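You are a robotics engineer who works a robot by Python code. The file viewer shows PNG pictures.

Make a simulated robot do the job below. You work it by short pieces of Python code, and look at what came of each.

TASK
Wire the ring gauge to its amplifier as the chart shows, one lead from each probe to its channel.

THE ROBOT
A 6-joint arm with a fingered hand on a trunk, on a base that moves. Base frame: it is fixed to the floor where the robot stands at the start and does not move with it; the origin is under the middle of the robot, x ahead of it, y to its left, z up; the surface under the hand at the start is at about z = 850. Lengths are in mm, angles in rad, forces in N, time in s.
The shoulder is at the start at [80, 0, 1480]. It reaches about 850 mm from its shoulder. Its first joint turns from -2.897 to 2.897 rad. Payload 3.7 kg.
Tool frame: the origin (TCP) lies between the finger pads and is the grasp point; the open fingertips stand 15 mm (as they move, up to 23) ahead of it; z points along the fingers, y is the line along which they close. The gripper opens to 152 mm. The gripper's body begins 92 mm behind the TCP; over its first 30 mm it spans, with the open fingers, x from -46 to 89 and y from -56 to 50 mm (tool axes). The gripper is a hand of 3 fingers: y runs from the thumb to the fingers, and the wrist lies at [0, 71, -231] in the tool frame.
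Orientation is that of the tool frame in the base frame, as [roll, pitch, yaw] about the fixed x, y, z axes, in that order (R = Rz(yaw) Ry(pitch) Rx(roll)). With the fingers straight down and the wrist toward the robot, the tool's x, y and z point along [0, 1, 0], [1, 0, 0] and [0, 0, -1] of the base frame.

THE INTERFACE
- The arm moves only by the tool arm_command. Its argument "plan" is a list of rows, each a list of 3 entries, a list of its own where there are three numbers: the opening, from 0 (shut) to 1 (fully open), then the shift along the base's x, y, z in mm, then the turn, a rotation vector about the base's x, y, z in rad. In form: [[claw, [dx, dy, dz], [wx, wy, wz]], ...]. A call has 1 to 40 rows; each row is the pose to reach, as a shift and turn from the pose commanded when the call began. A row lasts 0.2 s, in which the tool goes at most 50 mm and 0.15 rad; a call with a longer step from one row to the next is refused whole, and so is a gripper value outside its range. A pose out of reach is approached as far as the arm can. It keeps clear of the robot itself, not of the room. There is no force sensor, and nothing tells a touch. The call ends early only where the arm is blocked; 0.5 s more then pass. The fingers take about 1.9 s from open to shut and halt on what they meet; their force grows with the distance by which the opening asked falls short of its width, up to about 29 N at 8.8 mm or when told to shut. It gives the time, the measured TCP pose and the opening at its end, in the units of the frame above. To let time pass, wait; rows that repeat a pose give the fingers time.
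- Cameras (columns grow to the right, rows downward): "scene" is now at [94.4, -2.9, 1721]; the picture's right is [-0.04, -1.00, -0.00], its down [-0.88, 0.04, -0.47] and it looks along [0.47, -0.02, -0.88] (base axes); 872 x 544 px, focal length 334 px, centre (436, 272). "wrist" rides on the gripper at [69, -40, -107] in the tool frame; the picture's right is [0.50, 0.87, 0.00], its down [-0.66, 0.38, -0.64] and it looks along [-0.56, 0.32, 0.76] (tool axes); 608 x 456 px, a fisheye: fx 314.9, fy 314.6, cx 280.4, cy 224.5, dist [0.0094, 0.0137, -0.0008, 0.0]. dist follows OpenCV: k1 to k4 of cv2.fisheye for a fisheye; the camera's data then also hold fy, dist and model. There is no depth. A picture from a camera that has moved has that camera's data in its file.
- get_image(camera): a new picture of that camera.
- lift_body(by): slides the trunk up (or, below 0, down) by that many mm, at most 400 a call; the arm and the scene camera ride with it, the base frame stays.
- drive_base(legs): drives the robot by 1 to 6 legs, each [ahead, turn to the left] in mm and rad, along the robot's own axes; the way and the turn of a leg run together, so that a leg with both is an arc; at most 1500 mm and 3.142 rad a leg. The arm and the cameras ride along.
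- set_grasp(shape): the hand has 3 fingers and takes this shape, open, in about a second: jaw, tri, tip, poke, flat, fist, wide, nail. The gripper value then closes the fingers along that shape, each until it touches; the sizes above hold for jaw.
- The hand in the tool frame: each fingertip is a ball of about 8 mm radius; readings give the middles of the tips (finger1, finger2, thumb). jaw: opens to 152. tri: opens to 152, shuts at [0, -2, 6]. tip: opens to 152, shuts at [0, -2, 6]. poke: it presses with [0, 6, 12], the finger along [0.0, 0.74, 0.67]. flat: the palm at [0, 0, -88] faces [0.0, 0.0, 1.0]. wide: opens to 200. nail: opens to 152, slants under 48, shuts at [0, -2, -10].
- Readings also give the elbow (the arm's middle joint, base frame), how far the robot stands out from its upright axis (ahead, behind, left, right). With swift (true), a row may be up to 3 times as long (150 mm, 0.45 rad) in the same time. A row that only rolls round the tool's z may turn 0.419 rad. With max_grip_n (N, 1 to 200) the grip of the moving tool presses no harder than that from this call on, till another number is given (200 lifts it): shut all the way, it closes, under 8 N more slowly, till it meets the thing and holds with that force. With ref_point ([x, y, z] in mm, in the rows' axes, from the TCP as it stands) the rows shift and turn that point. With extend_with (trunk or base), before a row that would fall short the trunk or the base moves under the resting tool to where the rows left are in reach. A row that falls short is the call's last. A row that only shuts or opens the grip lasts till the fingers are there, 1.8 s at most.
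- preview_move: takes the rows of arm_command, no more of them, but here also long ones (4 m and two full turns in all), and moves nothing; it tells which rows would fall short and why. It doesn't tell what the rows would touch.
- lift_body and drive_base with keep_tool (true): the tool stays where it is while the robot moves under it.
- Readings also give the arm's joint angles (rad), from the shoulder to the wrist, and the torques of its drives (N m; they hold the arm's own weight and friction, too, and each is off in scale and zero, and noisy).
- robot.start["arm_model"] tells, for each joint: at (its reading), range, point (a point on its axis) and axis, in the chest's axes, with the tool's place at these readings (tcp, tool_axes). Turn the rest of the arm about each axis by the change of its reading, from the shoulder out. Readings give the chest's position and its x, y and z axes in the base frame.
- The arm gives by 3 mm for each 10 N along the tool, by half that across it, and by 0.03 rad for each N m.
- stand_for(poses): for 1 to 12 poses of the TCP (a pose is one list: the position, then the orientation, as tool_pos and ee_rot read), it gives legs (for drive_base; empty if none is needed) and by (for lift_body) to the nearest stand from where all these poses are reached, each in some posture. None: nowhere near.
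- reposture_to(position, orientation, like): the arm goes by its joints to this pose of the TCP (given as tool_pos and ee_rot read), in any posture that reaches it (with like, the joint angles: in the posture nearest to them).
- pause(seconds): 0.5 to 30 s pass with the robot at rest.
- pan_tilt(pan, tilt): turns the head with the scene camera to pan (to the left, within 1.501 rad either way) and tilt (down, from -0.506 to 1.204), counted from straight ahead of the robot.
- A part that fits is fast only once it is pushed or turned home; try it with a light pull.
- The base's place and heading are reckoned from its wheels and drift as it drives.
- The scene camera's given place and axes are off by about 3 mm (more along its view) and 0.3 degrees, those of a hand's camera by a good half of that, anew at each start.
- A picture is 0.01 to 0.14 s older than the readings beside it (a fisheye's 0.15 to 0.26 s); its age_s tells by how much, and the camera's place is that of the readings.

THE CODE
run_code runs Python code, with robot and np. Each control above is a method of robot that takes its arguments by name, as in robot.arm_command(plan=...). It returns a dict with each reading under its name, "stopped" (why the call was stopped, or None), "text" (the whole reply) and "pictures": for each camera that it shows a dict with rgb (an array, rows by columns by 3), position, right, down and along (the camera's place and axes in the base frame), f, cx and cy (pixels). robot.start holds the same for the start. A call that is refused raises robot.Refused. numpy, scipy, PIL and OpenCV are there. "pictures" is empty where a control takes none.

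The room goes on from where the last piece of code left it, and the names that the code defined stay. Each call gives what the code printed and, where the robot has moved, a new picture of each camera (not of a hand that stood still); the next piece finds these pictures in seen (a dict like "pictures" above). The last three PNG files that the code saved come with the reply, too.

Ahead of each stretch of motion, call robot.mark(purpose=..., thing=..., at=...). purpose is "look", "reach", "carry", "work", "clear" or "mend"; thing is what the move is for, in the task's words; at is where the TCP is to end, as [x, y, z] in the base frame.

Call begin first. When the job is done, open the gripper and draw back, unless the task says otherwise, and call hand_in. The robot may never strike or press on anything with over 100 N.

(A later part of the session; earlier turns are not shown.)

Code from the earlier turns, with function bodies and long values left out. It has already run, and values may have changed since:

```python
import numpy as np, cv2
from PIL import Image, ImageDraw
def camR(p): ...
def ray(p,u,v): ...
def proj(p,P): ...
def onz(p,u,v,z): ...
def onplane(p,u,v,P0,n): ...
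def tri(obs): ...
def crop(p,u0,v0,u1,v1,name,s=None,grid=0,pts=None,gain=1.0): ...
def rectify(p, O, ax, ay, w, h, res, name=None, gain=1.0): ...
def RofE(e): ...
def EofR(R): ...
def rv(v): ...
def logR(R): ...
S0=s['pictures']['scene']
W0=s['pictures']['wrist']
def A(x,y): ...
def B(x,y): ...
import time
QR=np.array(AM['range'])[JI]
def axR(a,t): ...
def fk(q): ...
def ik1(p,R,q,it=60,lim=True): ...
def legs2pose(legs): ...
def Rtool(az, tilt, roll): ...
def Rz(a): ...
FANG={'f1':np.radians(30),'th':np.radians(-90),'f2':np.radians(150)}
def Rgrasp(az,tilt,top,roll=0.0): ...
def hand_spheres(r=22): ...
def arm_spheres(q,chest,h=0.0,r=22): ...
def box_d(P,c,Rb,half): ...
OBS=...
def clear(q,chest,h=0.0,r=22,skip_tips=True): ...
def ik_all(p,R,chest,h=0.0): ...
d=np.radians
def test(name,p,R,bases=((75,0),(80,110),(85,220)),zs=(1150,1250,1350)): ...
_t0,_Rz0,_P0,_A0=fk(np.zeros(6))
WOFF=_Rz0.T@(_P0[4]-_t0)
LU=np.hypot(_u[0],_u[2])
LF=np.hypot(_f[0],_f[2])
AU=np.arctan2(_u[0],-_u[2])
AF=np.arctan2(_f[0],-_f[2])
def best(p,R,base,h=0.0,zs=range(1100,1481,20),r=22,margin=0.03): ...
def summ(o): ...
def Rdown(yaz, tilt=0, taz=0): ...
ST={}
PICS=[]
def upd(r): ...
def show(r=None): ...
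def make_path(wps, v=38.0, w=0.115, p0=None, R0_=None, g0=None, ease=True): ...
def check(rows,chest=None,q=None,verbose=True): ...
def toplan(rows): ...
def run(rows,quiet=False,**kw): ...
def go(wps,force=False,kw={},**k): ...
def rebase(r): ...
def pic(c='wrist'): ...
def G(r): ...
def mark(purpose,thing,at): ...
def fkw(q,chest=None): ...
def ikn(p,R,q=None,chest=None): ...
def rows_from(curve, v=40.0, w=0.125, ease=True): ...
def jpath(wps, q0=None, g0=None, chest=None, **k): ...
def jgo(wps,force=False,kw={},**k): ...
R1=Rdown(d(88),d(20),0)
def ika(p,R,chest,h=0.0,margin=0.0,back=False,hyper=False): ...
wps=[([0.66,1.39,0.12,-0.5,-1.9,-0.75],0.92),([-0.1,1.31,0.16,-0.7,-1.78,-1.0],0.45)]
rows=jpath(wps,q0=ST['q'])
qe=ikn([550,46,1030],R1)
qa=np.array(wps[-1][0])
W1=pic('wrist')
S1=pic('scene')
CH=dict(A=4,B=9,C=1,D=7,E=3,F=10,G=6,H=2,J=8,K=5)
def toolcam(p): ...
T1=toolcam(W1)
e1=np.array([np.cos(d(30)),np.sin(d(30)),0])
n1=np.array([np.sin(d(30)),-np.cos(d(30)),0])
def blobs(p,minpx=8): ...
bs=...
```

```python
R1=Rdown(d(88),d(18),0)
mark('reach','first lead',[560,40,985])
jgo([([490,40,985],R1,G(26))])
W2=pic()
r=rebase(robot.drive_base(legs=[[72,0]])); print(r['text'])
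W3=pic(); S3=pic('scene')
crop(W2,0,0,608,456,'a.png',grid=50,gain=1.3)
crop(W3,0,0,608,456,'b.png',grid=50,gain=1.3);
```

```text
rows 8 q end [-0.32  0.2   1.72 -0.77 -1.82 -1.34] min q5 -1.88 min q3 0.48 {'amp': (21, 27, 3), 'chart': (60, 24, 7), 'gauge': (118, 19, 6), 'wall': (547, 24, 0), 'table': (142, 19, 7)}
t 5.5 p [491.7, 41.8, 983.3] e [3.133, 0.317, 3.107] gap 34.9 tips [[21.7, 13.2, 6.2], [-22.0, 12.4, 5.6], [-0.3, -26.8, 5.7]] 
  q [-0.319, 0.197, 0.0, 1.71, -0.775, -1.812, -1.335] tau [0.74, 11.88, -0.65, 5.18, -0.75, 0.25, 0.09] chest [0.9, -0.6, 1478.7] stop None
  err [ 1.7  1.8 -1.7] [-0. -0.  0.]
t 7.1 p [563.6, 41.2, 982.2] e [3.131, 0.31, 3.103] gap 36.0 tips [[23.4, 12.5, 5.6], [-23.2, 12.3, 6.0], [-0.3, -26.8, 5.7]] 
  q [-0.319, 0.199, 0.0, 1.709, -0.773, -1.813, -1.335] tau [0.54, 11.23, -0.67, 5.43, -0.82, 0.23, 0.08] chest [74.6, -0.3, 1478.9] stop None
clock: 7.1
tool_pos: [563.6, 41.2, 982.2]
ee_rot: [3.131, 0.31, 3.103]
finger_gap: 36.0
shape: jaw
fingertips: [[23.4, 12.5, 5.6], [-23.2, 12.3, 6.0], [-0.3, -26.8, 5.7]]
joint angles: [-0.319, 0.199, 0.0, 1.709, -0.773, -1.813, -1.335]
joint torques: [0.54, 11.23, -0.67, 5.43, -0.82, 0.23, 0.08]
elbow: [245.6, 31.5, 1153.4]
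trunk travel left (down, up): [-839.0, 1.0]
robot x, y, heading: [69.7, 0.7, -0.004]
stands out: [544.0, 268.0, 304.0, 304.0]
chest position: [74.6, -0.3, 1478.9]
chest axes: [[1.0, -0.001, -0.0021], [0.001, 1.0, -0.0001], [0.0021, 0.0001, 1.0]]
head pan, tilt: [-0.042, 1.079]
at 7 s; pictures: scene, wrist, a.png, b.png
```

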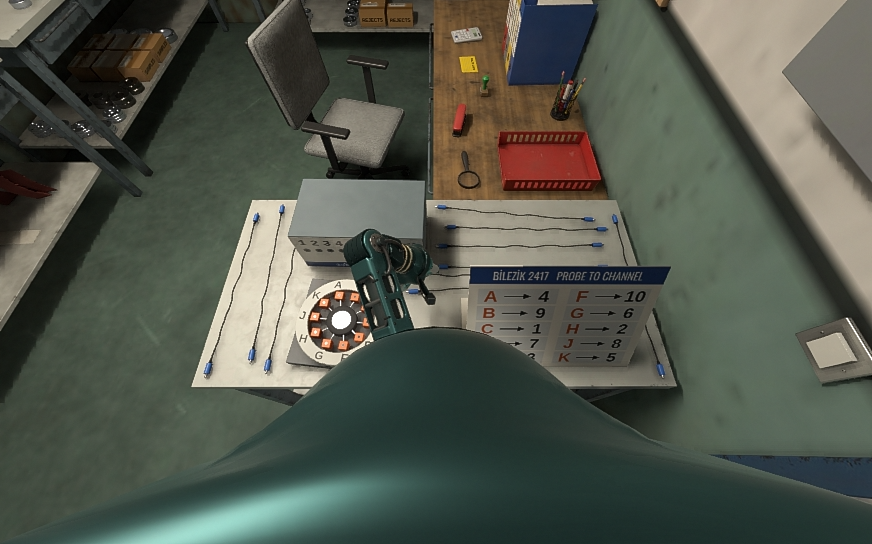

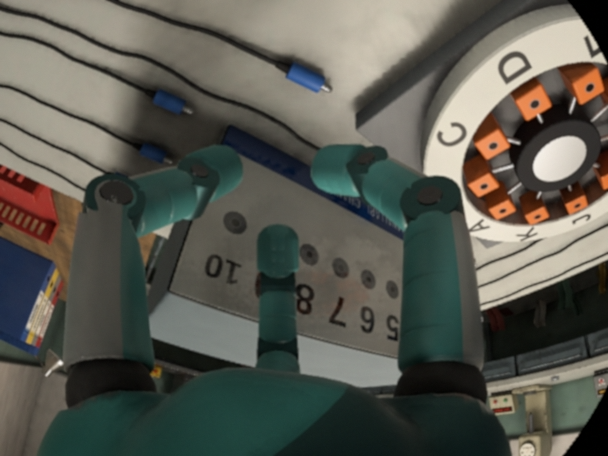

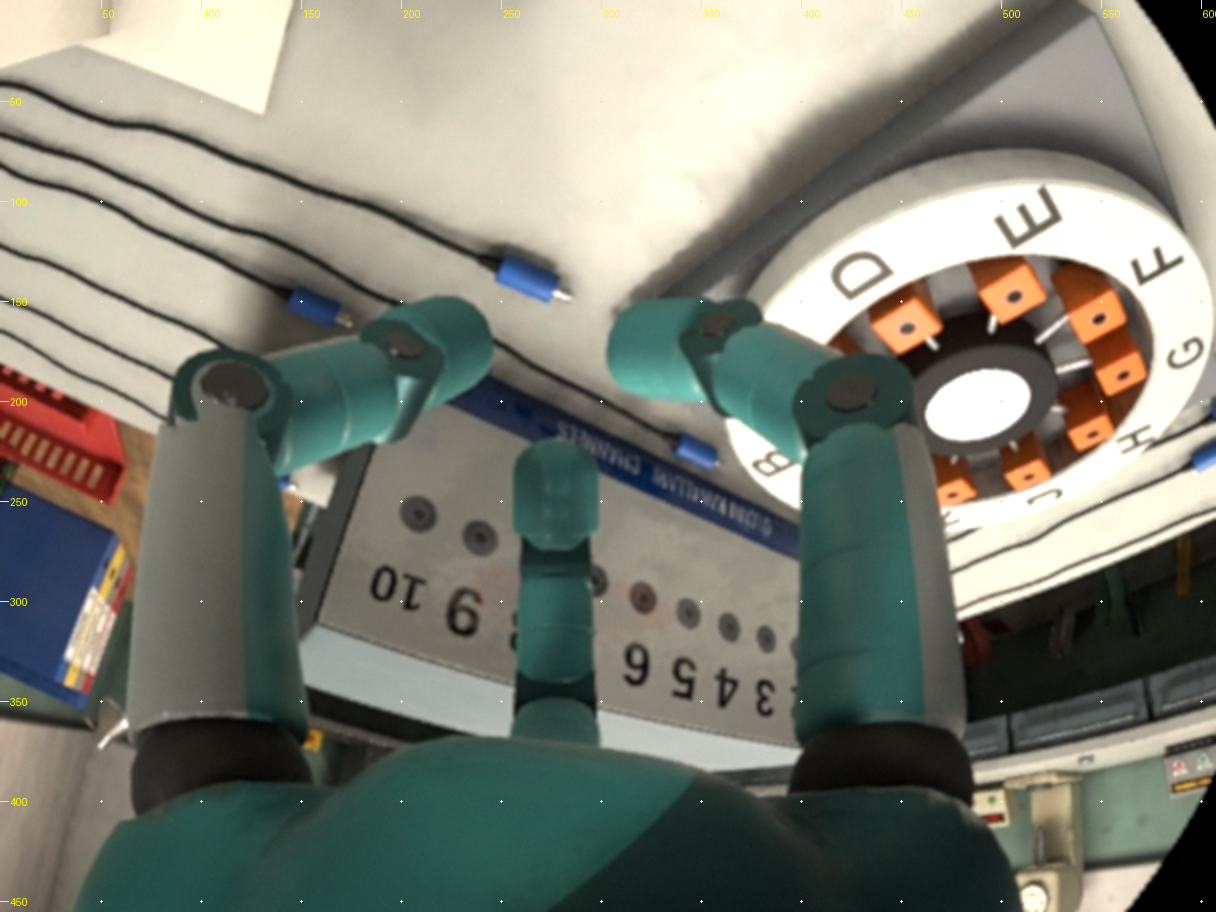

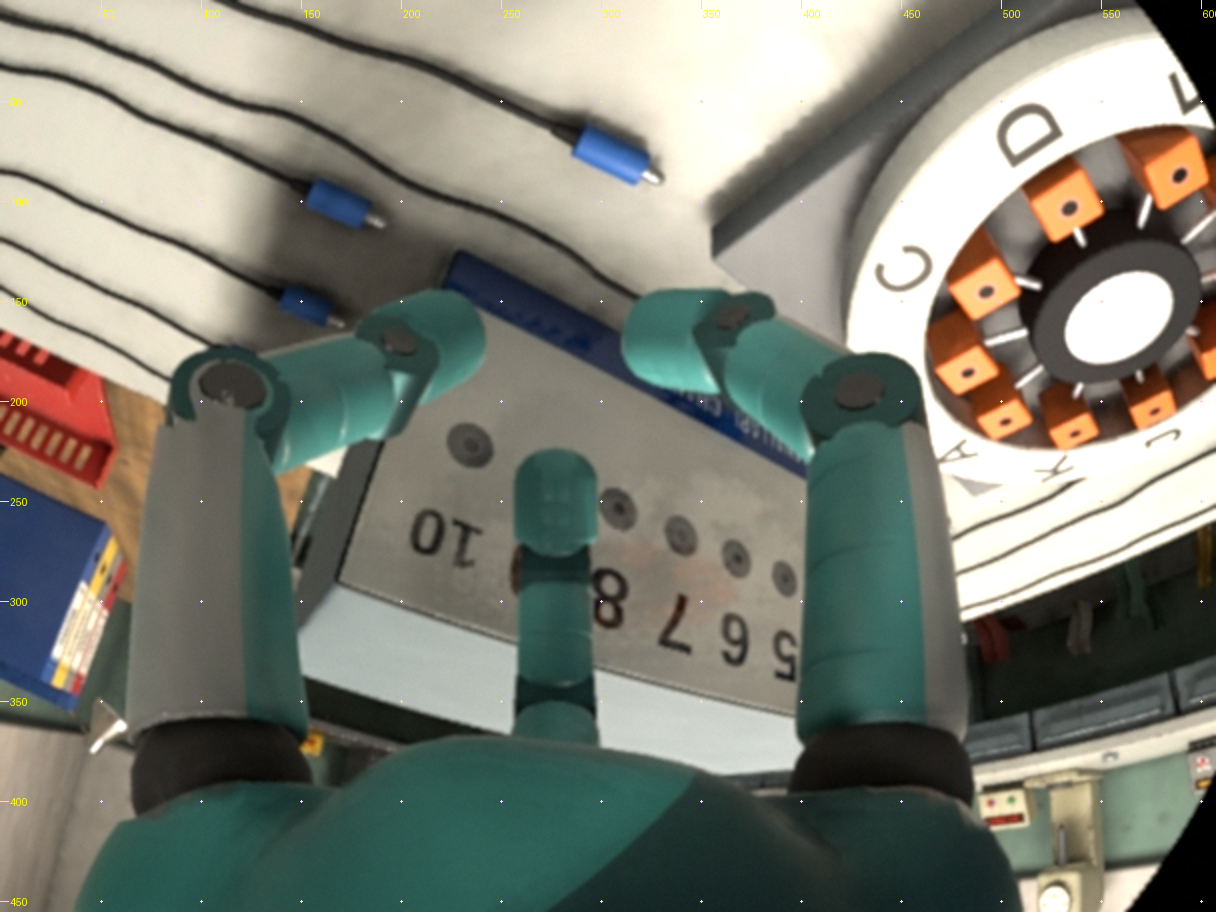

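```python
def pic(c='wrist',wait=0.0):
    if wait: time.sleep(wait)
    r=robot.get_image(camera=c); p=r['pictures'][c]
    if 'tool_pos' in r: upd(r)
    p['tcp']=ST['p'].copy(); p['R']=ST['R'].copy(); p['tips']=np.array(ST['r']['fingertips']); p['q']=ST['q'].copy(); p['id']=len(PICS); PICS.append(p); return p
r=robot.get_image(camera='wrist'); print(r.keys()); print(r['text'])
W3b=pic(); print(W3['position'],W3b['position'],W3b['tcp'])
for w in (W1,W2,W3,W3b):
    T=toolcam(w); print(T['position'],np.round(T['along'],4),np.round(T['right'],4))
crop(W3b,270,40,400,140,'a.png',grid=10)
crop(W3b,440,50,608,250,'b.png',grid=10)
crop(W3b,160,110,420,360,'c.png',grid=10);
```

```text
dict_keys(['stopped', 'text', 'taken', 'pictures'])
taken
[ 464.5    4.2 1061.8] [ 464.5    4.2 1061.8] [563.6  41.2 982.2]
[  69.11  -41.25 -106.48] [-0.56  0.32  0.77] [ 0.5   0.87 -0.  ]
[  68.71  -39.72 -108.66] [-0.56  0.32  0.77] [ 0.5   0.87 -0.  ]
[  68.66  -39.68 -106.01] [-0.56  0.32  0.77] [0.5  0.87 0.  ]
[  68.66  -39.68 -106.01] [-0.56  0.32  0.77] [0.5  0.87 0.  ]
at 7 s; pictures: a.png, b.png, c.png
```

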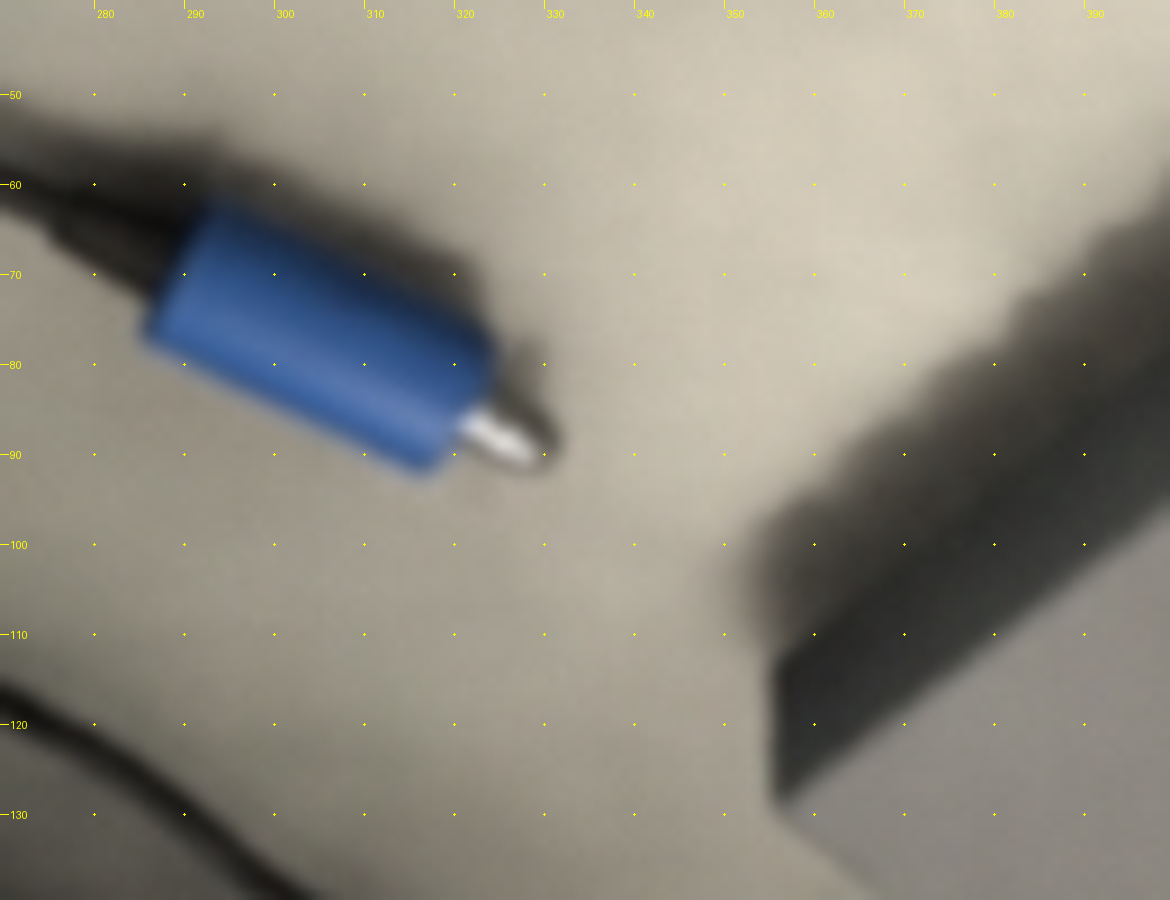

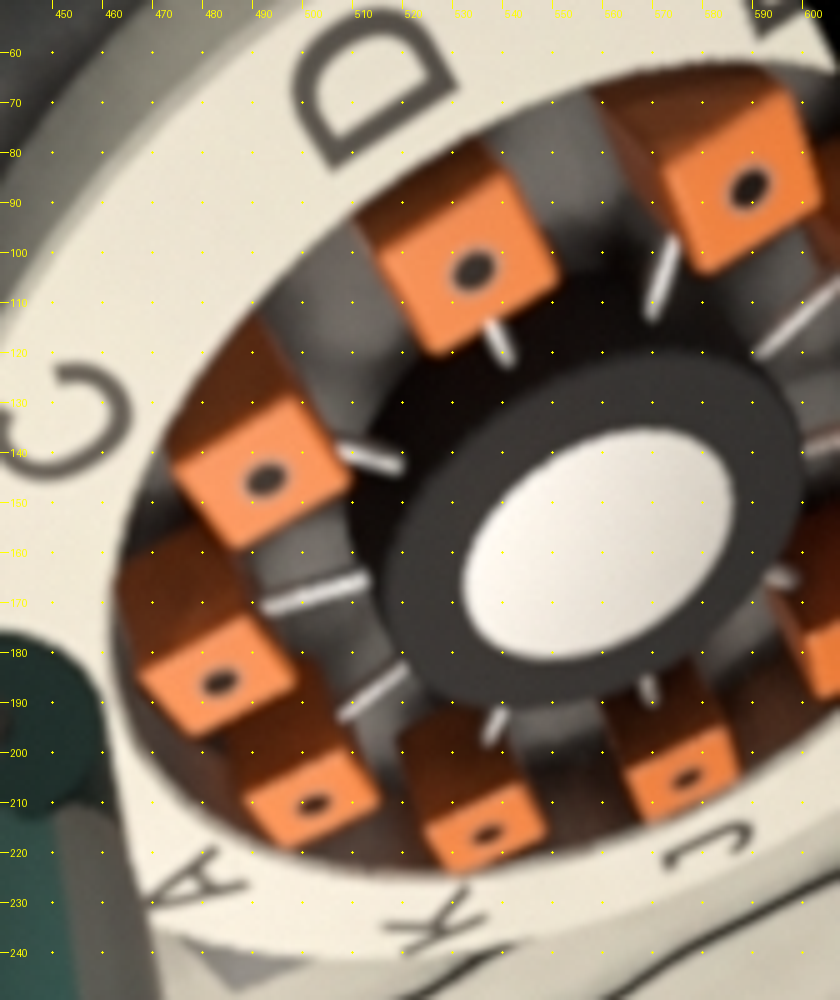

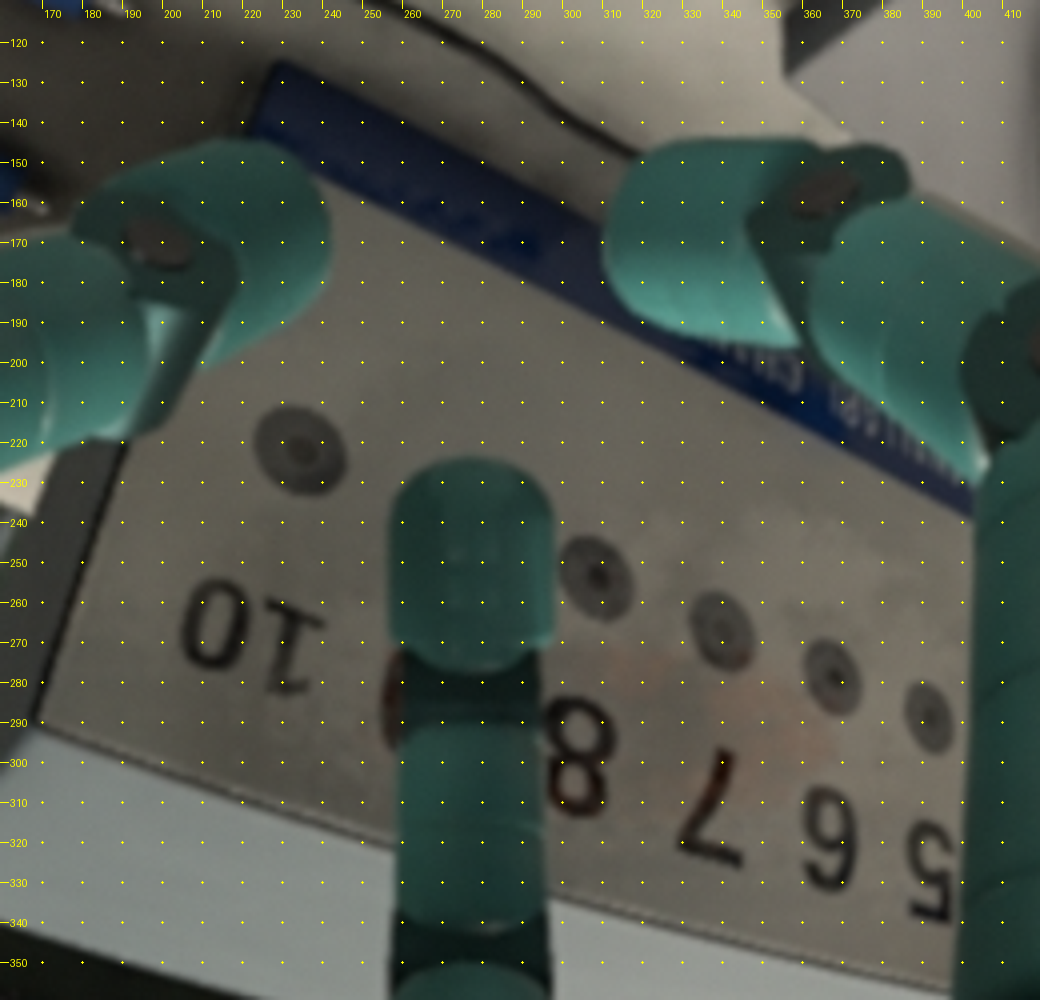

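```python
w2=lambda x,y:(x/2-0.25,y/2-0.25)
obs={
 's10':[(W2,*w2(419,513)),(W3,234.5,222),(S0,411.8,229.3),(W1,*w2(758,140))],
 's8':[(W3,308.5,253.8),(S0,389.2,228.9),(W1,*w2(880,174))],
 's7':[(W2,*w2(642,597)),(W3,339.5,267),(S0,377.8,228.7),(W1,*w2(935,190))],
 's6':[(W2,*w2(688,613)),(W3,367.5,278.7),(S0,366.6,228.4)],
 's5':[(W2,*w2(729,627)),(W3,391.8,288.8),(S0,355.5,228.3)],
 'D':[(W2,*w2(907,328)),(W3,534.3,103.5),(S0,368.4,295.4)],
 'E':[(W2,*w2(1014,296)),(W3,589.3,87.3),(S0,360.4,308.8)],
 'J':[(W2,*w2(1029,476)),(W3,577,205),(S0,318,290)],
 'A':[(W3,502.2,210.3),(S0,341.5,270.6),(W1,*w2(1108,48))],
 'B':[(W3,483.4,185.8),(S0,356.4,271.9),(W1,*w2(1054,11))],
 'ampBR':[(W3,228,124.5),(W1,*w2(690,91)),(S0,423,246)],
 'ampTR':[(W3,168,290.5),(W2,*w2(320,625)),(W1,*w2(710,174)),(S0,421.3,214.8)],
 'ampTBR':[(W1,*w2(623,508)),(S0,423.5,161.6)],
 'ampTBL':[(W1,*w2(1073,570)),(S0,307,160.3)],
 'plate':[(W3,356,128.5),(S0,395,263.5)],
 'L9':[(W2,*w2(528,278)),(W3,305,76.5),(S0,412.7,268.2)],
 'L7':[(W2,*w2(315,306)),(W3,*w2(338,205)),(W1,294.8,39),(S0,441.3,245.6)],
 'L8':[(W2,*w2(697,451)),(W1,476.55,61.97),(S0,367.6,252)],
 'chartTL':[(S0,466.6,236.2),(S3,470.5,266.3)],
 'chartTR':[(S1,657,236),(S3,671,266.5),(W0,255,311)],
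}
for k,o in obs.items():
    X,res=tri(o); print(k,X,res)
```

```text
s10 [652.72  41.73 941.5 ] [array([-0.8, -1.6]), array([-0.8,  1.2]), array([0.4, 0.1]), array([2.6, 0.5])]
s8 [658.01 106.33 939.2 ] [array([-0.9, -0.7]), array([0.4, 0.2]), array([1.9, 0.9])]
s7 [653.93 142.53 944.84] [array([-18.4,  -7.1]), array([7.2, 4.4]), array([-1.3,  0.8]), array([ 8.8, -0.5])]
s6 [650.69 174.07 949.04] [array([-14.3,  -3.9]), array([10.1,  6.4]), array([-1.6,  1.6])]
s5 [652.65 204.97 948.96] [array([-12.7,  -3.5]), array([8.9, 5.6]), array([-1.4,  1.5])]
D [473.89 164.03 894.16] [array([ 1.7, -1.8]), array([-0.5,  2.1]), array([ 0.3, -0.2])]
E [435.53 183.33 894.28] [array([ 1.5, -1.6]), array([-0.6,  1.9]), array([ 0.2, -0.2])]
J [495.4  303.07 893.4 ] [array([ 1. , -0.9]), array([-0.8,  1.5]), array([0.2, 0.1])]
A [554.03 245.12 891.71] [array([-1.1, -0. ]), array([0.1, 0.2]), array([ 0.9, -0.1])]
B [547.66 202.37 891.54] [array([-1.3,  0.2]), array([0.2, 0.3]), array([1.2, 0.2])]
ampBR [653.88  12.95 847.9 ] [array([0.7, 1.6]), array([-0.1,  0.3]), array([0.4, 0.4])]
ampTR [ 652.43   12.89 1005.66] [array([-0.2,  2. ]), array([-2.5, -2.4]), array([3.4, 1.2]), array([0.2, 0.3])]
ampTBR [862.54   1.74 993.64] [array([0.9, 0.1]), array([ 0.3, -0. ])]
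ampTBL [ 874.31  349.8  1001.87] [array([ 0.1, -0.2]), array([ 0. , -0.1])]
plate [584.13  97.5  867.24] [array([-0.7,  1.2]), array([0. , 0.4])]
L9 [570.26  44.93 860.56] [array([ 0. , -0.4]), array([0.7, 2.1]), array([0.4, 0.2])]
L7 [651.02 -43.87 854.43] [array([-0.6, -1.2]), array([-0.3,  1. ]), array([ 2.1, -0.2]), array([ 0.5, -0.2])]
L8 [636.74 182.09 854.61] [array([-0.7, -1. ]), array([1.8, 0.5]), array([ 0.3, -0.1])]
chartTL [ 482.72  -83.   1149.18] [array([ 0.3, -0.3]), array([-0.4,  0.3])]
chartTR [ 487.05 -504.05 1114.17] [array([0.4, 0.5]), array([-0.9, -1.1]), array([-2. , -0.5])]
at 7 s; pictures: none, as the robot has not moved
```

```python
lib7=r'''
from scipy.optimize import least_squares
import scipy.sparse as sps
OB=[]   # (picture, name, u, v, sigma)
CAL=dict(w=np.zeros(6),s=np.zeros(6),b=np.zeros(3))
LM={}
def adj(p,dp=None,cal=None):
    cal=CAL if cal is None else cal
    c=cal['w'] if p.get('model')=='fisheye' else cal['s']
    C=camR(p); pos=np.asarray(p['position'])+C@c[:3]; C=C@rv(c[3:])
    if p.get('early'):
        Rb=Rz(cal['b'][2]); pos=Rb@pos+[cal['b'][0],cal['b'][1],0]; C=Rb@C
    if dp is None: dp=p.get('dp',np.zeros(6))
    pos=pos+dp[:3]; C=rv(dp[3:])@C
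    q=dict(p); q['position']=pos; q['right'],q['down'],q['along']=C.T; return q
def sockets(a):
    # a: x,y,z of the row's middle, yaw, pitch(spacing)
    t=np.array([-np.sin(a[3]),np.cos(a[3]),0]); return {'s%d'%(i+1):a[:3]+t*(4.5-i)*a[4] for i in range(10)}
AMP=np.array([662,185,940,-0.055,32.])
def bundle(verbose=True):
    global AMP
    pics=[]
    for o in OB:
        if not any(o[0] is p for p in pics): pics.append(o[0])
    names=sorted({o[1] for o in OB if not(o[1][0]=='s' and o[1][1:].isdigit())})
    for n in names:
        if n not in LM: LM[n]=tri([(adj(o[0]),o[2],o[3]) for o in OB if o[1]==n])[0]
    x0=np.r_[CAL['w'],CAL['s'],CAL['b'],AMP,np.concatenate([LM[n] for n in names]),np.concatenate([p.get('dp',np.zeros(6)) for p in pics])]
    nl=20+3*len(names); grp=[[o for o in OB if o[0] is p] for p in pics]
    pr=[i for i,n in enumerate(names) if n in CH]
    def unpack(x):
        cal=dict(w=x[:6],s=x[6:12],b=x[12:15]); L={n:x[20+3*i:23+3*i] for i,n in enumerate(names)}; L.update(sockets(x[15:20])); return cal,L,x[nl:].reshape(-1,6)
    def f(x):
        cal,L,D=unpack(x); r=[]
        for p,g,dp in zip(pics,grp,D):
            uv=proj(adj(p,dp,cal),np.array([L[o[1]] for o in g])); r.append(((uv-np.array([o[2:4] for o in g]))/np.array([[o[4]] for o in g])).ravel())
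            k=p.get('loose',1.0); r.append(dp/np.r_[[0.6*k]*3,[0.002*k]*3])
        r+= [cal['w']/np.r_[1.5,1.5,2,[0.003]*3],cal['s']/np.r_[3,3,5,[0.005]*3],cal['b']/[2,2,0.004]]
        if pr:
            z=np.array([L[names[i]][2] for i in pr]); r.append((z-z.mean())/0.1)
        return np.concatenate(r)
    s_=least_squares(f,x0,loss='soft_l1',f_scale=2.0,x_scale='jac',max_nfev=30)
    cal,L,D=unpack(s_.x); CAL.update({k:v.copy() for k,v in cal.items()}); LM.update({k:v.copy() for k,v in L.items()}); AMP=s_.x[15:20].copy()
    for p,dp in zip(pics,D): p['dp']=dp.copy()
    if verbose:
        print('cal w',np.round(CAL['w'][:3],2),np.round(CAL['w'][3:]*1000,1),'s',np.round(CAL['s'][:3],2),np.round(CAL['s'][3:]*1000,1),'b',CAL['b'],'amp',np.round(AMP,4).tolist())
        for p,g in zip(pics,grp):
            e=proj(adj(p),np.array([LM[o[1]] for o in g]))-np.array([o[2:4] for o in g])
            if verbose>1 or p is pics[-1]: print(p.get('id'),len(g),'rms %.2f max %.2f %s'%(np.sqrt((e**2).mean()),np.abs(e).max(),g[np.abs(e).max(1).argmax()][1]),p['dp'][:3],np.round(p['dp'][3:]*1000,1))
def ringfit(p,P,ax,ay,R,search=4.0,res=0.25,dark=True):
    # centre of a dark disc of radius R near P in the plane (ax,ay); p adjusted picture
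    m=R+search+2; o=rectify(p,P-m*ax-m*ay,ax,ay,2*m,2*m,res).astype(np.float32)
    g=o[...,0] if dark=='red' else o.mean(2)
    g=np.log(g+8); n=int((R+1.6)/res); yy,xx=np.mgrid[-n:n+1,-n:n+1]*res; rr=np.hypot(xx,yy)
    K=((rr-R)*np.exp(-((rr-R)/0.9)**2)).astype(np.float32); K[K>0]/=K[K>0].sum(); K[K<0]/=-K[K<0].sum()
    c=cv2.matchTemplate(g,K,cv2.TM_CCORR); j,i=np.unravel_index(c.argmax(),c.shape); di=dj=0
    if 0<i<c.shape[1]-1: di=0.5*(c[j,i-1]-c[j,i+1])/(c[j,i-1]-2*c[j,i]+c[j,i+1])
    if 0<j<c.shape[0]-1: dj=0.5*(c[j-1,i]-c[j+1,i])/(c[j-1,i]-2*c[j,i]+c[j+1,i])
    a=(i+di+n)*res-m; b=(j+dj+n)*res-m
    return proj(p,P+a*ax+b*ay),float(c.max()),np.array([a,b]),o
'''
open('lib7.py','w').write(lib7); exec(lib7)
for p in (S0,S1,W0,W1,W2): p['early']=True
for i,p in enumerate((S0,W0)): p['id']=-1-i
W1['loose']=2; W2['loose']=3
obs['s7']=[o for o in obs['s7'] if o[0] is not W2]
obs['s6']=[o for o in obs['s6'] if o[0] is not W2]+[(W2,*w2(642,597))]
obs['s5']=[o for o in obs['s5'] if o[0] is not W2]+[(W2,*w2(688,613))]
obs['s4']=[(W2,*w2(729,627)),(S0,344.3,228.2)]; obs['s3']=[(W2,*w2(766,638)),(S0,333,228)]
obs['s9']=[(W2,*w2(480,538)),(S0,400.4,229.2)]; obs['s1']=[(S0,310.7,227.5)]; obs['s2']=[(S0,321.9,227.8)]
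obs['C']=[(W3,492.7,145.4),(S0,366.8,281.4)]; obs['K']=[(W3,537,216.3),(S0,327,277.3)]
obs['F']=[(W2,*w2(1099,318)),(S0,345.3,316.4)]; obs['G']=[(W2,*w2(1123,375)),(S0,329,314.7)]; obs['H']=[(W2,*w2(1092,433)),(S0,319,304.4)]
OB.clear()
for k,o in obs.items():
    for p,u,v in o: OB.append((p,k,u,v,0.4 if (k in CH or k[0]=='s') else 0.8))
bundle(2)
for k in LM: print(k,LM[k])
```

```text
cal w [-0.15 -0.38 -1.17] [-0.7 -0.7 -0.3] s [ 0.01 -0.88  1.99] [-0.4  1.7  1.1] b [-2.21  0.49 -0.  ] amp [658.9635, 184.1135, 942.2471, -0.0632, 31.9491]
None 16 rms 0.35 max 1.40 ampTR [-0.81 -1.47 -0.63] [ 0.2  1.1 -1.4]
None 17 rms 0.25 max 0.89 ampBR [ 0.09 -0.13  0.05] [ 0.1 -0.1 -0.2]
-1 29 rms 0.14 max 0.45 L7 [-0.03 -0.06 -0.02] [-0.4  0.6 -0.9]
None 11 rms 0.46 max 1.86 ampBR [0.1  1.39 0.19] [-1.3 -1.5  2.1]
None 2 rms 0.19 max 0.28 chartTR [ 0.09  0.09 -0.  ] [ 0.6 -0.6  0.8]
None 1 rms 0.09 max 0.13 chartTR [-0.01 -0.03  0.02] [-0.3  0.  -0.2]
-2 1 rms 0.07 max 0.09 chartTR [-0.07 -0.02 -0.02] [ 0.   0.1 -0.2]
A [551.84 242.93 893.89]
B [545.3  200.2  893.89]
C [514.77 169.64 893.89]
D [472.12 162.66 893.89]
E [433.65 182.24 893.89]
F [413.61 220.4  893.89]
G [420.41 263.28 893.89]
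H [450.7  292.93 893.89]
J [493.23 300.57 893.89]
K [531.95 280.97 893.89]
L7 [649.7  -45.18 853.66]
L8 [634.11 181.29 854.33]
L9 [571.83  44.16 854.46]
ampBR [651.03  11.73 849.61]
ampTBL [ 864.31  342.78 1008.12]
ampTBR [ 835.59    0.3  1015.38]
ampTR [ 649.38   11.96 1005.93]
chartTL [ 505.73  -89.3  1110.52]
chartTR [ 486.44 -505.15 1113.16]
plate [580.13  94.77 871.16]
s1 [668.04 327.6  942.25]
s2 [666.02 295.71 942.25]
s3 [664.01 263.83 942.25]
s4 [661.99 231.94 942.25]
s5 [659.97 200.06 942.25]
s6 [657.95 168.17 942.25]
s7 [655.94 136.29 942.25]
s8 [653.92 104.4  942.25]
s9 [651.9   72.51 942.25]
s10 [649.89  40.63 942.25]
at 7 s; pictures: none, as the robot has not moved
```

```python
OBS['chart']=(np.array([422,-296,981.]),Rz(-0.046)@rv([0,np.arctan2(148,262),0]),np.array([4,210,151.]))
OBS['amp']=(np.array([761,178,928.]),Rz(-0.0632),np.array([100,173,78.]))
OBS['gauge']=(np.array([483,232,860.]),Rz(-0.15),np.array([116,116,10.]))
lib8=r'''
from scipy.ndimage import map_coordinates
PR,PL,PIN=7.0,28.0,10.0
def basis(a):
    u=np.cross(a,[0,0,1.]) if abs(a[2])<0.9 else np.cross(a,[1,0,0.]); u/=np.linalg.norm(u); return u,np.cross(a,u)
def sil(p,c,a,R=None,L=None,n=40):
    R=PR if R is None else R; L=PL if L is None else L
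    u,v=basis(a); t=np.linspace(0,2*np.pi,n,endpoint=False); ring=R*(np.cos(t)[:,None]*u+np.sin(t)[:,None]*v)
    P=np.r_[c+a*L/2+ring,c-a*L/2+ring]; uv=proj(p,P)
    h=cv2.convexHull(uv.astype(np.float32),returnPoints=False).ravel()
    pts=[]; nr=[]; cen=uv.mean(0)
    for i,j in zip(h,np.roll(h,-1)):
        e=uv[j]-uv[i]; l=np.linalg.norm(e)
        if l<1e-6: continue
        m=np.array([e[1],-e[0]])/l
        if m@(uv[i]-cen)<0: m=-m
        k=max(1,int(round(l/1.2)))
        for s_ in (np.arange(k)+.5)/k: pts.append((P[i]+(P[j]-P[i])*s_,min(1,l/k/1.2))); nr.append(m)
    return np.array([q[0] for q in pts]),np.array(nr),np.array([q[1] for q in pts])
def samp(im,uv): return np.stack([map_coordinates(im[...,k],[uv[...,1],uv[...,0]],order=1,mode='nearest') for k in range(3)],-1)
def isblue(c): return (c[...,2]>c[...,1]*1.16+2)&(c[...,2]>c[...,0]*1.35+3)
def isfinger(c): return (c[...,1]>c[...,0]*1.22+2)&~isblue(c)
def fitplug(p,c,a,mode='table',size=False,name=None,prior=None,wide=6,pin=None):
    im=p['rgb'].astype(float); c=np.array(c,float); a=np.array(a,float); a/=np.linalg.norm(a); R,L=PR,PL; c0,a0=c.copy(),a.copy()
    for it in range(9):
        P,N,Wt=sil(p,c,a,R,L); uv=proj(p,P); rng=wide if it<4 else 2.0
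        ts=np.arange(-rng-3,rng+3.01,0.25); prof=samp(im,uv[:,None]+N[:,None]*ts[None,:,None]); bl=isblue(prof)
        E=[]; keep=[]
        for i in range(len(uv)):
            tr=np.where(bl[i,:-1]&~bl[i,1:])[0]; tr=[k for k in tr if 10<=k<len(ts)-11 and not bl[i,k+1:k+10].any()]
            if not tr: continue
            k=min(tr,key=lambda k:abs(ts[k])); ci,co=prof[i,k-9],prof[i,k+10]
            if not isblue(ci) or isfinger(co): continue
            ch=lambda x:x[...,2]-0.5*(x[...,0]+x[...,1])*(co[2]+3)/(0.5*(co[0]+co[1])+3)
            y=ch(prof[i,k-9:k+11]); 
            if y[0]-y[-1]<6: continue
            y=(y-y[-1])/(y[0]-y[-1]); j=np.where((y[:-1]>=.5)&(y[1:]<.5))[0]
            if not len(j): continue
            j=j[-1]; t=ts[k-9+j]+0.25*(y[j]-.5)/(y[j]-y[j+1]); E.append(uv[i]+N[i]*t); keep.append(i)
        if len(keep)<8: print('too few edges',len(keep)); break
        E=np.array(E); P=P[keep]; N=N[keep]; Wt=np.sqrt(Wt[keep]); ax=(P-c)@a; rad=(P-c)-ax[:,None]*a; u,v=basis(a)
        def mv(x):
            if mode=='table': Rr=Rz(x[2]/20); cc=c+[x[0],x[1],0]
            else: Rr=rv((u*x[3]+v*x[4])/20); cc=c+x[:3]
            return cc,Rr,R+(x[5] if size else 0),L+(x[6] if size else 0)
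        def f(x):
            cc,Rr,R_,L_=mv(x); Q=cc+(rad*R_/R+ax[:,None]*a*L_/L)@Rr.T
            r=[((proj(p,Q)-E)*N).sum(1)*Wt/0.6,x*0.01]
            if prior is not None: r.append(prior(cc,Rr@a))
            if pin is not None: r.append((proj(p,cc+Rr@a*(L_/2+PIN-PINR))-pin)/0.3)
            return np.concatenate(r)
        s_=least_squares(f,np.zeros(7),loss='soft_l1'); c,Rr,R,L=mv(s_.x); a=Rr@a
    res=((proj(p,P)-E)*N).sum(1) if len(keep)>=8 else np.zeros(1)
    if name:
        m=proj(p,c); hw=max(30,int(np.abs(proj(p,sil(p,c,a,R,L)[0])-m).max()*1.9)); u0,v0=int(m[0]-hw),int(m[1]-hw); s=max(1,int(800/(2*hw)))
        I=crop(p,u0,v0,u0+2*hw,v0+2*hw,None,s=s,grid=10,gain=1.3); D=ImageDraw.Draw(I); T=lambda q:((q[0]-u0+.5)*s,(q[1]-v0+.5)*s)
        for q in proj(p,sil(p,c,a,R,L)[0]): x,y=T(q); D.ellipse([x-1,y-1,x+1,y+1],fill=(255,0,0))
        for q in proj(p,sil(p,c+a*(L/2+PIN/2),a,PINR,PIN)[0]): x,y=T(q); D.ellipse([x-1,y-1,x+1,y+1],fill=(255,0,255))
        for q in E: x,y=T(q); D.ellipse([x-1,y-1,x+1,y+1],fill=(0,255,0))
        I.save(name)
    return dict(c=c,a=a,R=R,L=L,n=len(keep),rms=float(np.sqrt((res**2).mean())),az=float(np.degrees(np.arctan2(a[1],a[0]))))
PINR=2.5
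def azv(az): return np.array([np.cos(az),np.sin(az),0.])
'''
open('lib8.py','w').write(lib8); exec(lib8)
for w,nm in ((W3,'a.png'),(W2,'b.png')):
    print(fitplug(adj(w),[571,44,856.5],azv(d(88)),size=True,name=nm))
    print(fitplug(adj(w),[649,-45,856.5],azv(d(88)),size=True))
print(fitplug(adj(W1),[649,-45,856.5],azv(d(88)),size=True))
print(fitplug(adj(W2),[634,181,856.5],azv(d(88)),size=True))
```

```text
{'c': array([571.16,  43.91, 856.5 ]), 'a': array([-0.04,  1.  ,  0.  ]), 'R': np.float64(6.568985481301036), 'L': np.float64(24.836952497615183), 'n': 96, 'rms': 0.2956049225066872, 'az': 92.14974256146965}
{'c': array([646.84, -44.65, 856.5 ]), 'a': array([0.04, 1.  , 0.  ]), 'R': np.float64(6.6175528148422655), 'L': np.float64(25.213307171397496), 'n': 88, 'rms': 0.3453710255249683, 'az': 87.76906107552196}
{'c': array([570.69,  43.25, 856.5 ]), 'a': array([-0.02,  1.  ,  0.  ]), 'R': np.float64(6.516304826616207), 'L': np.float64(24.80905758424746), 'n': 86, 'rms': 0.3096556072204061, 'az': 91.3297295907803}
{'c': array([646.23, -45.12, 856.5 ]), 'a': array([0.03, 1.  , 0.  ]), 'R': np.float64(6.438189637656016), 'L': np.float64(25.250440167703335), 'n': 80, 'rms': 0.3546314887739446, 'az': 88.13439172813304}
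{'c': array([648.78, -44.66, 856.5 ]), 'a': array([0.04, 1.  , 0.  ]), 'R': np.float64(6.574505479367571), 'L': np.float64(26.068364905333993), 'n': 78, 'rms': 0.3694193651634334, 'az': 87.5689174822413}
{'c': array([632.72, 179.71, 856.5 ]), 'a': array([0.05, 1.  , 0.  ]), 'R': np.float64(6.609008839744616), 'L': np.float64(21.87585479044427), 'n': 66, 'rms': 0.3988675289484011, 'az': 87.35560284054883}
at 7 s; pictures: a.png, b.png
```

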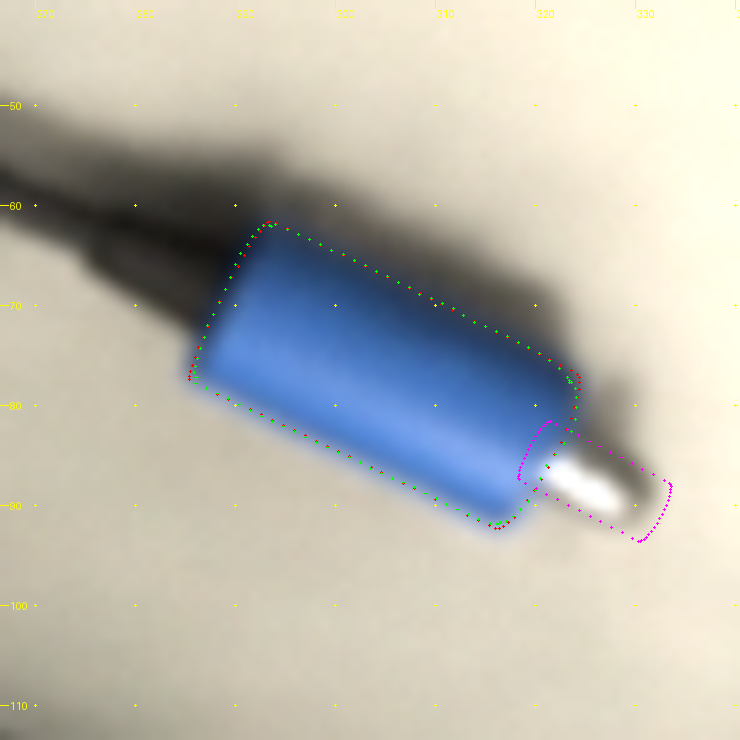

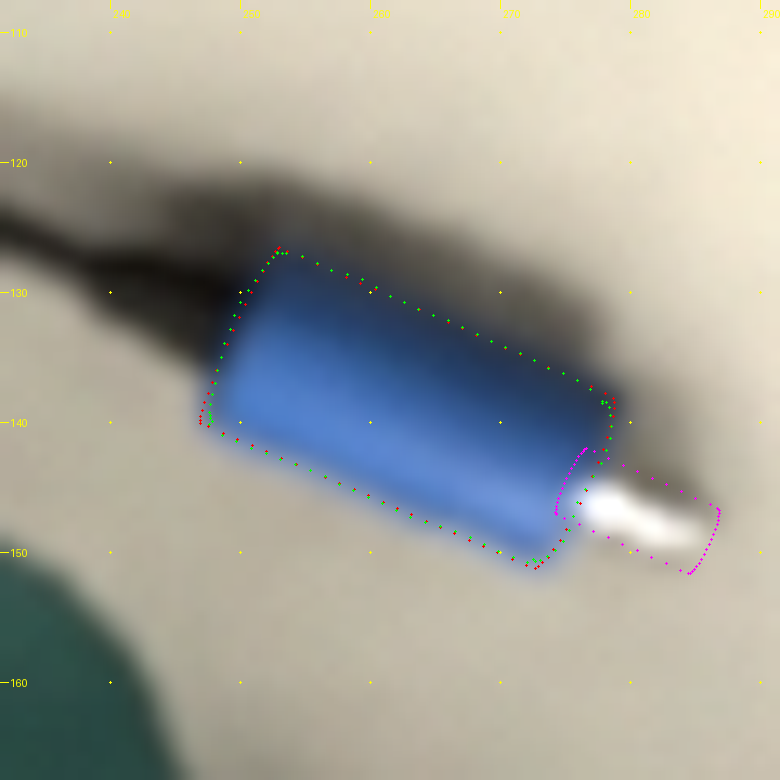

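```python
PR,PL,PIN=6.6,25.5,9.0
def hand_spheres(r=22):
    S=[]
    for a in FANG.values():
        e=np.array([np.cos(a),np.sin(a),0]); rk=np.interp(r,[8,26,42,84],[50,56,60,72]); rd=np.interp(r,[8,26,42,84],[22,38,50,82])
        pts=[(r,6,8.5),(rd,-7,9.5),(rk,-41,12),((rk+38)/2,-65,12),(38,-89,14)]
        for rr,z,rad in pts: S.append(np.r_[e*rr+[0,0,z],rad])
    S+= [[0,0,-115,50],[0,8,-145,48],[71,-41,-107,21],[60,-35,-130,22]]
    return np.array(S,float)
def Rplug(a,side,top,al=d(55)):
    # plug direction a; 'side': unit vector (perp. to a) on which the hand and the third finger lie
    a=np.asarray(a,float); s_=np.asarray(side,float); s_=s_-a*(a@s_); s_/=np.linalg.norm(s_)
    z=a*np.sin(al)-s_*np.cos(al); up=a*np.cos(al)+s_*np.sin(al)
    return np.stack([up,np.cross(z,up),z],1)@Rz(-FANG[top])
def pinch_t(top,r=16.8): return np.array([-0.5*r*np.cos(FANG[top]),-0.5*r*np.sin(FANG[top]),6.0])
UP=np.array([0,0,1.]); NA=azv(AMP[3]); TA=azv(AMP[3]+np.pi/2)
def qs_(p,R,z):
    ch=np.array([72,0,z],float); o=[]
    for q in ika(p,R,ch,0,0.05):
        c=clear(q,ch,0,18); k=min(c,key=lambda k:c[k][0]); o.append('[%.1f %.1f %.1f]%s'%(q[3],q[4],q[5],'' if c[k][0]>-4 else k+str(c[k])))
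    return ' '.join(o) or '--'
for top in('f1','th'):
    print('=====',top)
    for az in (0,-30,-60,-90):
        R=Rplug(azv(d(az)),UP,top); P=np.array([540,30,858.5])-R@pinch_t(top); print('pick',az,[qs_(P,R,z) for z in(1480,1400,1320)])
    for n in('s1','s5','s10'):
        for ro in(-40,0,40):
            R=Rplug(NA,UP*np.cos(d(ro))+TA*np.sin(d(ro)),top); P=LM[n]-NA*22-R@pinch_t(top); print(n,ro,[qs_(P,R,z) for z in(1480,1400,1320)])
    for n in 'ADGJ':
        for ps in(0,-60,-120,180,120,60):
            R=Rplug(-UP,azv(d(ps)),top); P=LM[n]+UP*22-R@pinch_t(top); print(n,ps,[qs_(P,R,z) for z in(1480,1400,1320)])
```

```text
===== f1
pick 0 ['[0.8 -1.0 0.2]', '[0.7 -1.2 0.5]', '[0.7 -1.5 0.7]']
pick -30 ['[0.1 -0.5 1.5]', '[0.1 -0.8 1.5]', '[0.1 -1.1 1.5]']
pick -60 ['[-0.7 -0.7 2.7]gauge(-4, 24) [2.4 0.7 -0.4]gauge(-4, 24)', '[-0.6 -1.0 2.5]gauge(-4, 24)', '[-0.5 -1.3 2.3]gauge(-4, 24)']
pick -90 ['[-0.9 -1.0 -2.9]', '--', '[-0.7 -1.5 2.8]']
s1 -40 ['[1.9 -0.5 0.0]', '[1.2 -0.5 0.8] [-1.9 0.5 -2.4]', '[0.9 -0.7 1.2] [-2.3 0.7 -1.9]']
s1 0 ['[0.1 -0.7 1.4]', '[0.1 -1.0 1.5]', '[0.1 -1.3 1.5]']
s1 40 ['--', '[-0.4 -1.2 1.6]', '[-0.4 -1.5 1.5]']
s5 -40 ['[1.6 -0.8 0.3] [-1.5 0.8 -2.9]', '[1.3 -0.9 0.7] [-1.8 0.9 -2.5]', '[1.1 -1.0 1.0]']
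s5 0 ['[0.4 -0.9 1.1] [-2.8 0.9 -2.0]', '[0.3 -1.1 1.2]', '[0.3 -1.4 1.3]']
s5 40 ['[-0.4 -1.1 1.5]', '[-0.3 -1.5 1.3]', '[-0.3 -1.7 1.2]']
s10 -40 ['[1.5 -1.3 0.2]chart(-42, 13)', '[1.4 -1.4 0.6]chart(-42, 13)', '[1.3 -1.5 0.9]chart(-42, 13)']
s10 0 ['[0.6 -1.1 0.6]', '[0.6 -1.4 0.8]', '[0.6 -1.6 1.0]']
s10 40 ['[-0.2 -1.2 1.0]', '[-0.2 -1.5 1.0]', '[-0.2 -1.8 0.9]']
A 0 ['--', '--', '--']
A -60 ['[1.2 -1.2 2.0]amp(-25, 34)', '[1.1 -1.3 2.3]amp(-25, 34)', '[1.0 -1.5 2.6]amp(-25, 34)']
A -120 ['[-0.2 -0.4 -2.4]', '[-0.1 -0.7 -2.4]', '[-0.1 -1.0 -2.5]']
A 180 ['[-1.1 -1.5 -0.8]', '[-1.1 -1.7 -1.1]', '[-1.2 -1.8 -1.4]']
A 120 ['--', '--', '--']
A 60 ['--', '--', '--']
D 0 ['--', '--', '--']
D -60 ['[1.1 -1.4 2.1]', '[1.1 -1.6 2.4]', '[1.1 -1.7 2.6]']
D -120 ['[0.3 -0.4 -2.9]', '[0.2 -0.7 -2.8]', '[0.1 -1.0 -2.7]']
D 180 ['[-1.1 -1.6 -0.9]', '[-1.1 -1.7 -1.2]', '[-1.2 -1.9 -1.5]']
D 120 ['--', '--', '--']
D 60 ['--', '--', '--']
G 0 ['--', '[1.0 -1.9 1.9]', '--']
G -60 ['[1.1 -1.2 2.3]', '[1.0 -1.3 2.6]', '[1.0 -1.5 2.8]']
G -120 ['[-0.8 -0.6 -1.6] [2.3 0.6 1.5]', '[-0.6 -0.8 -1.9] [2.6 0.8 1.2]', '[-0.5 -1.1 -2.1]']
G 180 ['[-1.1 -1.9 -0.7]', '--', '--']
G 120 ['--', '--', '--']
G 60 ['--', '--', '--']
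J 0 ['--', '--', '--']
J -60 ['[1.1 -1.1 2.2]', '[1.0 -1.2 2.5]', '[1.0 -1.4 2.8]']
J -120 ['[-0.7 -0.5 -1.8] [2.5 0.5 1.4]', '[-0.5 -0.8 -2.0] [2.7 0.8 1.1]', '[-0.4 -1.1 -2.2]']
J 180 ['[-1.1 -1.7 -0.7]', '[-1.1 -1.8 -1.0]', '[-1.2 -1.9 -1.3]']
J 120 ['--', '--', '--']
J 60 ['--', '--', '--']
===== th
pick 0 ['[0.3 0.8 2.9]', '[-2.7 -0.5 -0.4] [0.4 0.5 2.7]', '[-2.2 -0.2 -0.9] [0.9 0.2 2.2]']
pick -30 ['[-1.9 -1.3 -0.8]', '[-1.8 -1.2 -1.2]', '[-1.7 -1.2 -1.5]']
pick -60 ['--', '[-1.6 -1.8 -1.2]gauge(-4, 29)', '[-1.7 -1.7 -1.5]gauge(-4, 29)']
pick -90 ['--', '--', '--']
s1 -40 ['--', '[-1.8 -1.0 -0.6]', '[-1.5 -1.0 -1.0]']
s1 0 ['--', '[-1.8 -1.0 -1.3]', '[-1.6 -1.0 -1.7]']
s1 40 ['--', '--', '[-1.7 -1.0 -2.2]']
s5 -40 ['[-2.1 -0.8 -0.2] [1.0 0.8 2.9]', '[-1.8 -0.7 -0.7] [1.4 0.7 2.5]', '[-1.4 -0.7 -1.2] [1.8 0.7 2.0]']
s5 0 ['[-2.0 -0.9 -1.0] [1.1 0.9 2.1]', '[-1.7 -0.8 -1.5] [1.4 0.8 1.7]', '[-1.4 -0.8 -1.9] [1.7 0.8 1.2]']
s5 40 ['[-2.1 -1.0 -1.4]', '[-1.8 -0.8 -2.0] [1.3 0.8 1.1]', '[-1.5 -0.8 -2.5] [1.6 0.8 0.7]']
s10 -40 ['[0.3 0.5 -2.7]', '[-2.3 -0.2 -0.1]', '[-0.6 -0.2 -1.8] [2.5 0.2 1.3]']
s10 0 ['[-2.5 -0.5 -0.6] [0.7 0.5 2.5]', '[-1.8 -0.3 -1.3] [1.3 0.3 1.8]', '[-0.9 -0.4 -2.3] [2.2 0.4 0.8]']
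s10 40 ['[-2.4 -0.6 -1.4] [0.8 0.6 1.7]', '[-1.9 -0.4 -2.0] [1.3 0.4 1.2]', '[-1.2 -0.5 -2.7] [1.9 0.5 0.4]']
A 0 ['--', '[-0.0 -1.4 -2.7]amp(-26, 35)', '[-0.0 -1.7 -2.7]amp(-26, 35)']
A -60 ['[-0.1 -1.4 -1.7]', '[-0.1 -1.8 -1.7]', '--']
A -120 ['[-0.0 -1.7 -0.6]', '--', '--']
A 180 ['[0.1 -1.7 0.7]', '--', '--']
A 120 ['[0.1 -1.4 1.8]', '[0.1 -1.7 1.8]', '--']
A 60 ['--', '[0.0 -1.4 2.7]amp(-18, 34)', '[0.0 -1.7 2.7]amp(-18, 34)']
D 0 ['[-0.0 -1.5 -2.8]', '[-0.0 -1.8 -2.8]', '--']
D -60 ['[-0.1 -1.6 -1.9]', '[-0.1 -1.9 -1.9]', '--']
D -120 ['[-0.1 -1.8 -0.7]', '--', '--']
D 180 ['[0.1 -1.8 0.6]', '--', '--']
D 120 ['[0.1 -1.7 1.8]', '[0.1 -2.0 1.8]', '--']
D 60 ['[0.0 -1.5 2.7]', '[0.0 -1.8 2.7]', '--']
G 0 ['[-0.1 -1.5 -2.5]', '[-0.1 -1.8 -2.5]', '--']
G -60 ['[-0.1 -1.7 -1.6]', '--', '--']
G -120 ['[-0.0 -1.8 -0.4]', '--', '--']
G 180 ['[0.1 -1.8 1.0]', '--', '--']
G 120 ['[0.1 -1.6 2.0]', '[0.1 -1.9 2.1]', '--']
G 60 ['[0.0 -1.4 2.9]', '[0.0 -1.7 2.9]', '--']
J 0 ['--', '[-0.1 -1.5 -2.5]', '[-0.1 -1.8 -2.5]']
J -60 ['[-0.1 -1.5 -1.6]', '[-0.1 -1.8 -1.6]', '--']
J -120 ['[-0.0 -1.7 -0.4]', '--', '--']
J 180 ['[0.1 -1.7 0.9]', '--', '--']
J 120 ['[0.1 -1.4 1.9]', '[0.1 -1.7 2.0]', '--']
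J 60 ['--', '[0.0 -1.4 2.9]', '[0.0 -1.7 2.9]']
at 7 s; pictures: none, as the robot has not moved
```

```python
TZ=849.7
def Rrear(az,rear='th',pitch=0.0,roll=0.0):
    # upright pinch, third finger behind the plug; pitch>0 raises that finger
    return Rgrasp(az+np.pi,pitch,rear,-roll)
def grasp_pose(c,a,R,top,s=6.5,h=9.5,r=16.8):
    P=np.array(c,float)-a*(PL/2-s); P[2]=TZ+h
    return P-R@pinch_t(top,r)
f=fitplug(adj(W3),[571,44,856.3],azv(d(91)))
Rg=Rrear(d(f['az']),'th',d(5)); Pg=grasp_pose(f['c'],f['a'],Rg,'th'); print(Pg,Rg.T)
mark('reach','first lead',Pg)
go([(Pg+[0,0,28],Rg,G(24))])
W4=pic(wait=0.6)
f=fitplug(adj(W4),f['c'],f['a'],size=True,name='a.png'); print(f); print(toolcam(W4)['position'])
```

```text
[571.85  29.89 865.91] [[-1.   -0.04  0.  ]
 [-0.04  1.   -0.09]
 [ 0.   -0.09 -1.  ]]
rows 4 q end [-0.29  0.43  1.01 -0.76 -1.65 -1.31] min q5 -1.80 min q3 1.01 {'amp': (23, 29, 3), 'chart': (66, 34, 1), 'gauge': (67, 19, 3), 'wall': (557, 0, 0), 'table': (70, 29, 3)}
t 8.4 p [570.1, 28.7, 896.3] e [-3.056, 0.002, -3.101] gap 31.5 tips [[21.1, 11.8, 6.4], [-21.1, 12.3, 6.3], [-0.5, -24.7, 7.1]] 
  q [-0.281, 0.435, 0.0, 1.025, -0.761, -1.658, -1.319] tau [0.94, 13.8, -0.51, 5.13, -0.73, -0.13, 0.02] chest [71.1, 0.6, 1478.8] stop None
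  err [-1.75 -1.19  2.39] [ 0. -0. -0.]
{'c': array([572.03,  45.34, 856.3 ]), 'a': array([-0.04,  1.  ,  0.  ]), 'R': np.float64(6.724354821190146), 'L': np.float64(24.17160701632959), 'n': 79, 'rms': 0.356231398084799, 'az': 92.3232587359762}
[  68.53  -38.88 -107.61]
at 8 s; pictures: scene, wrist, a.png
```

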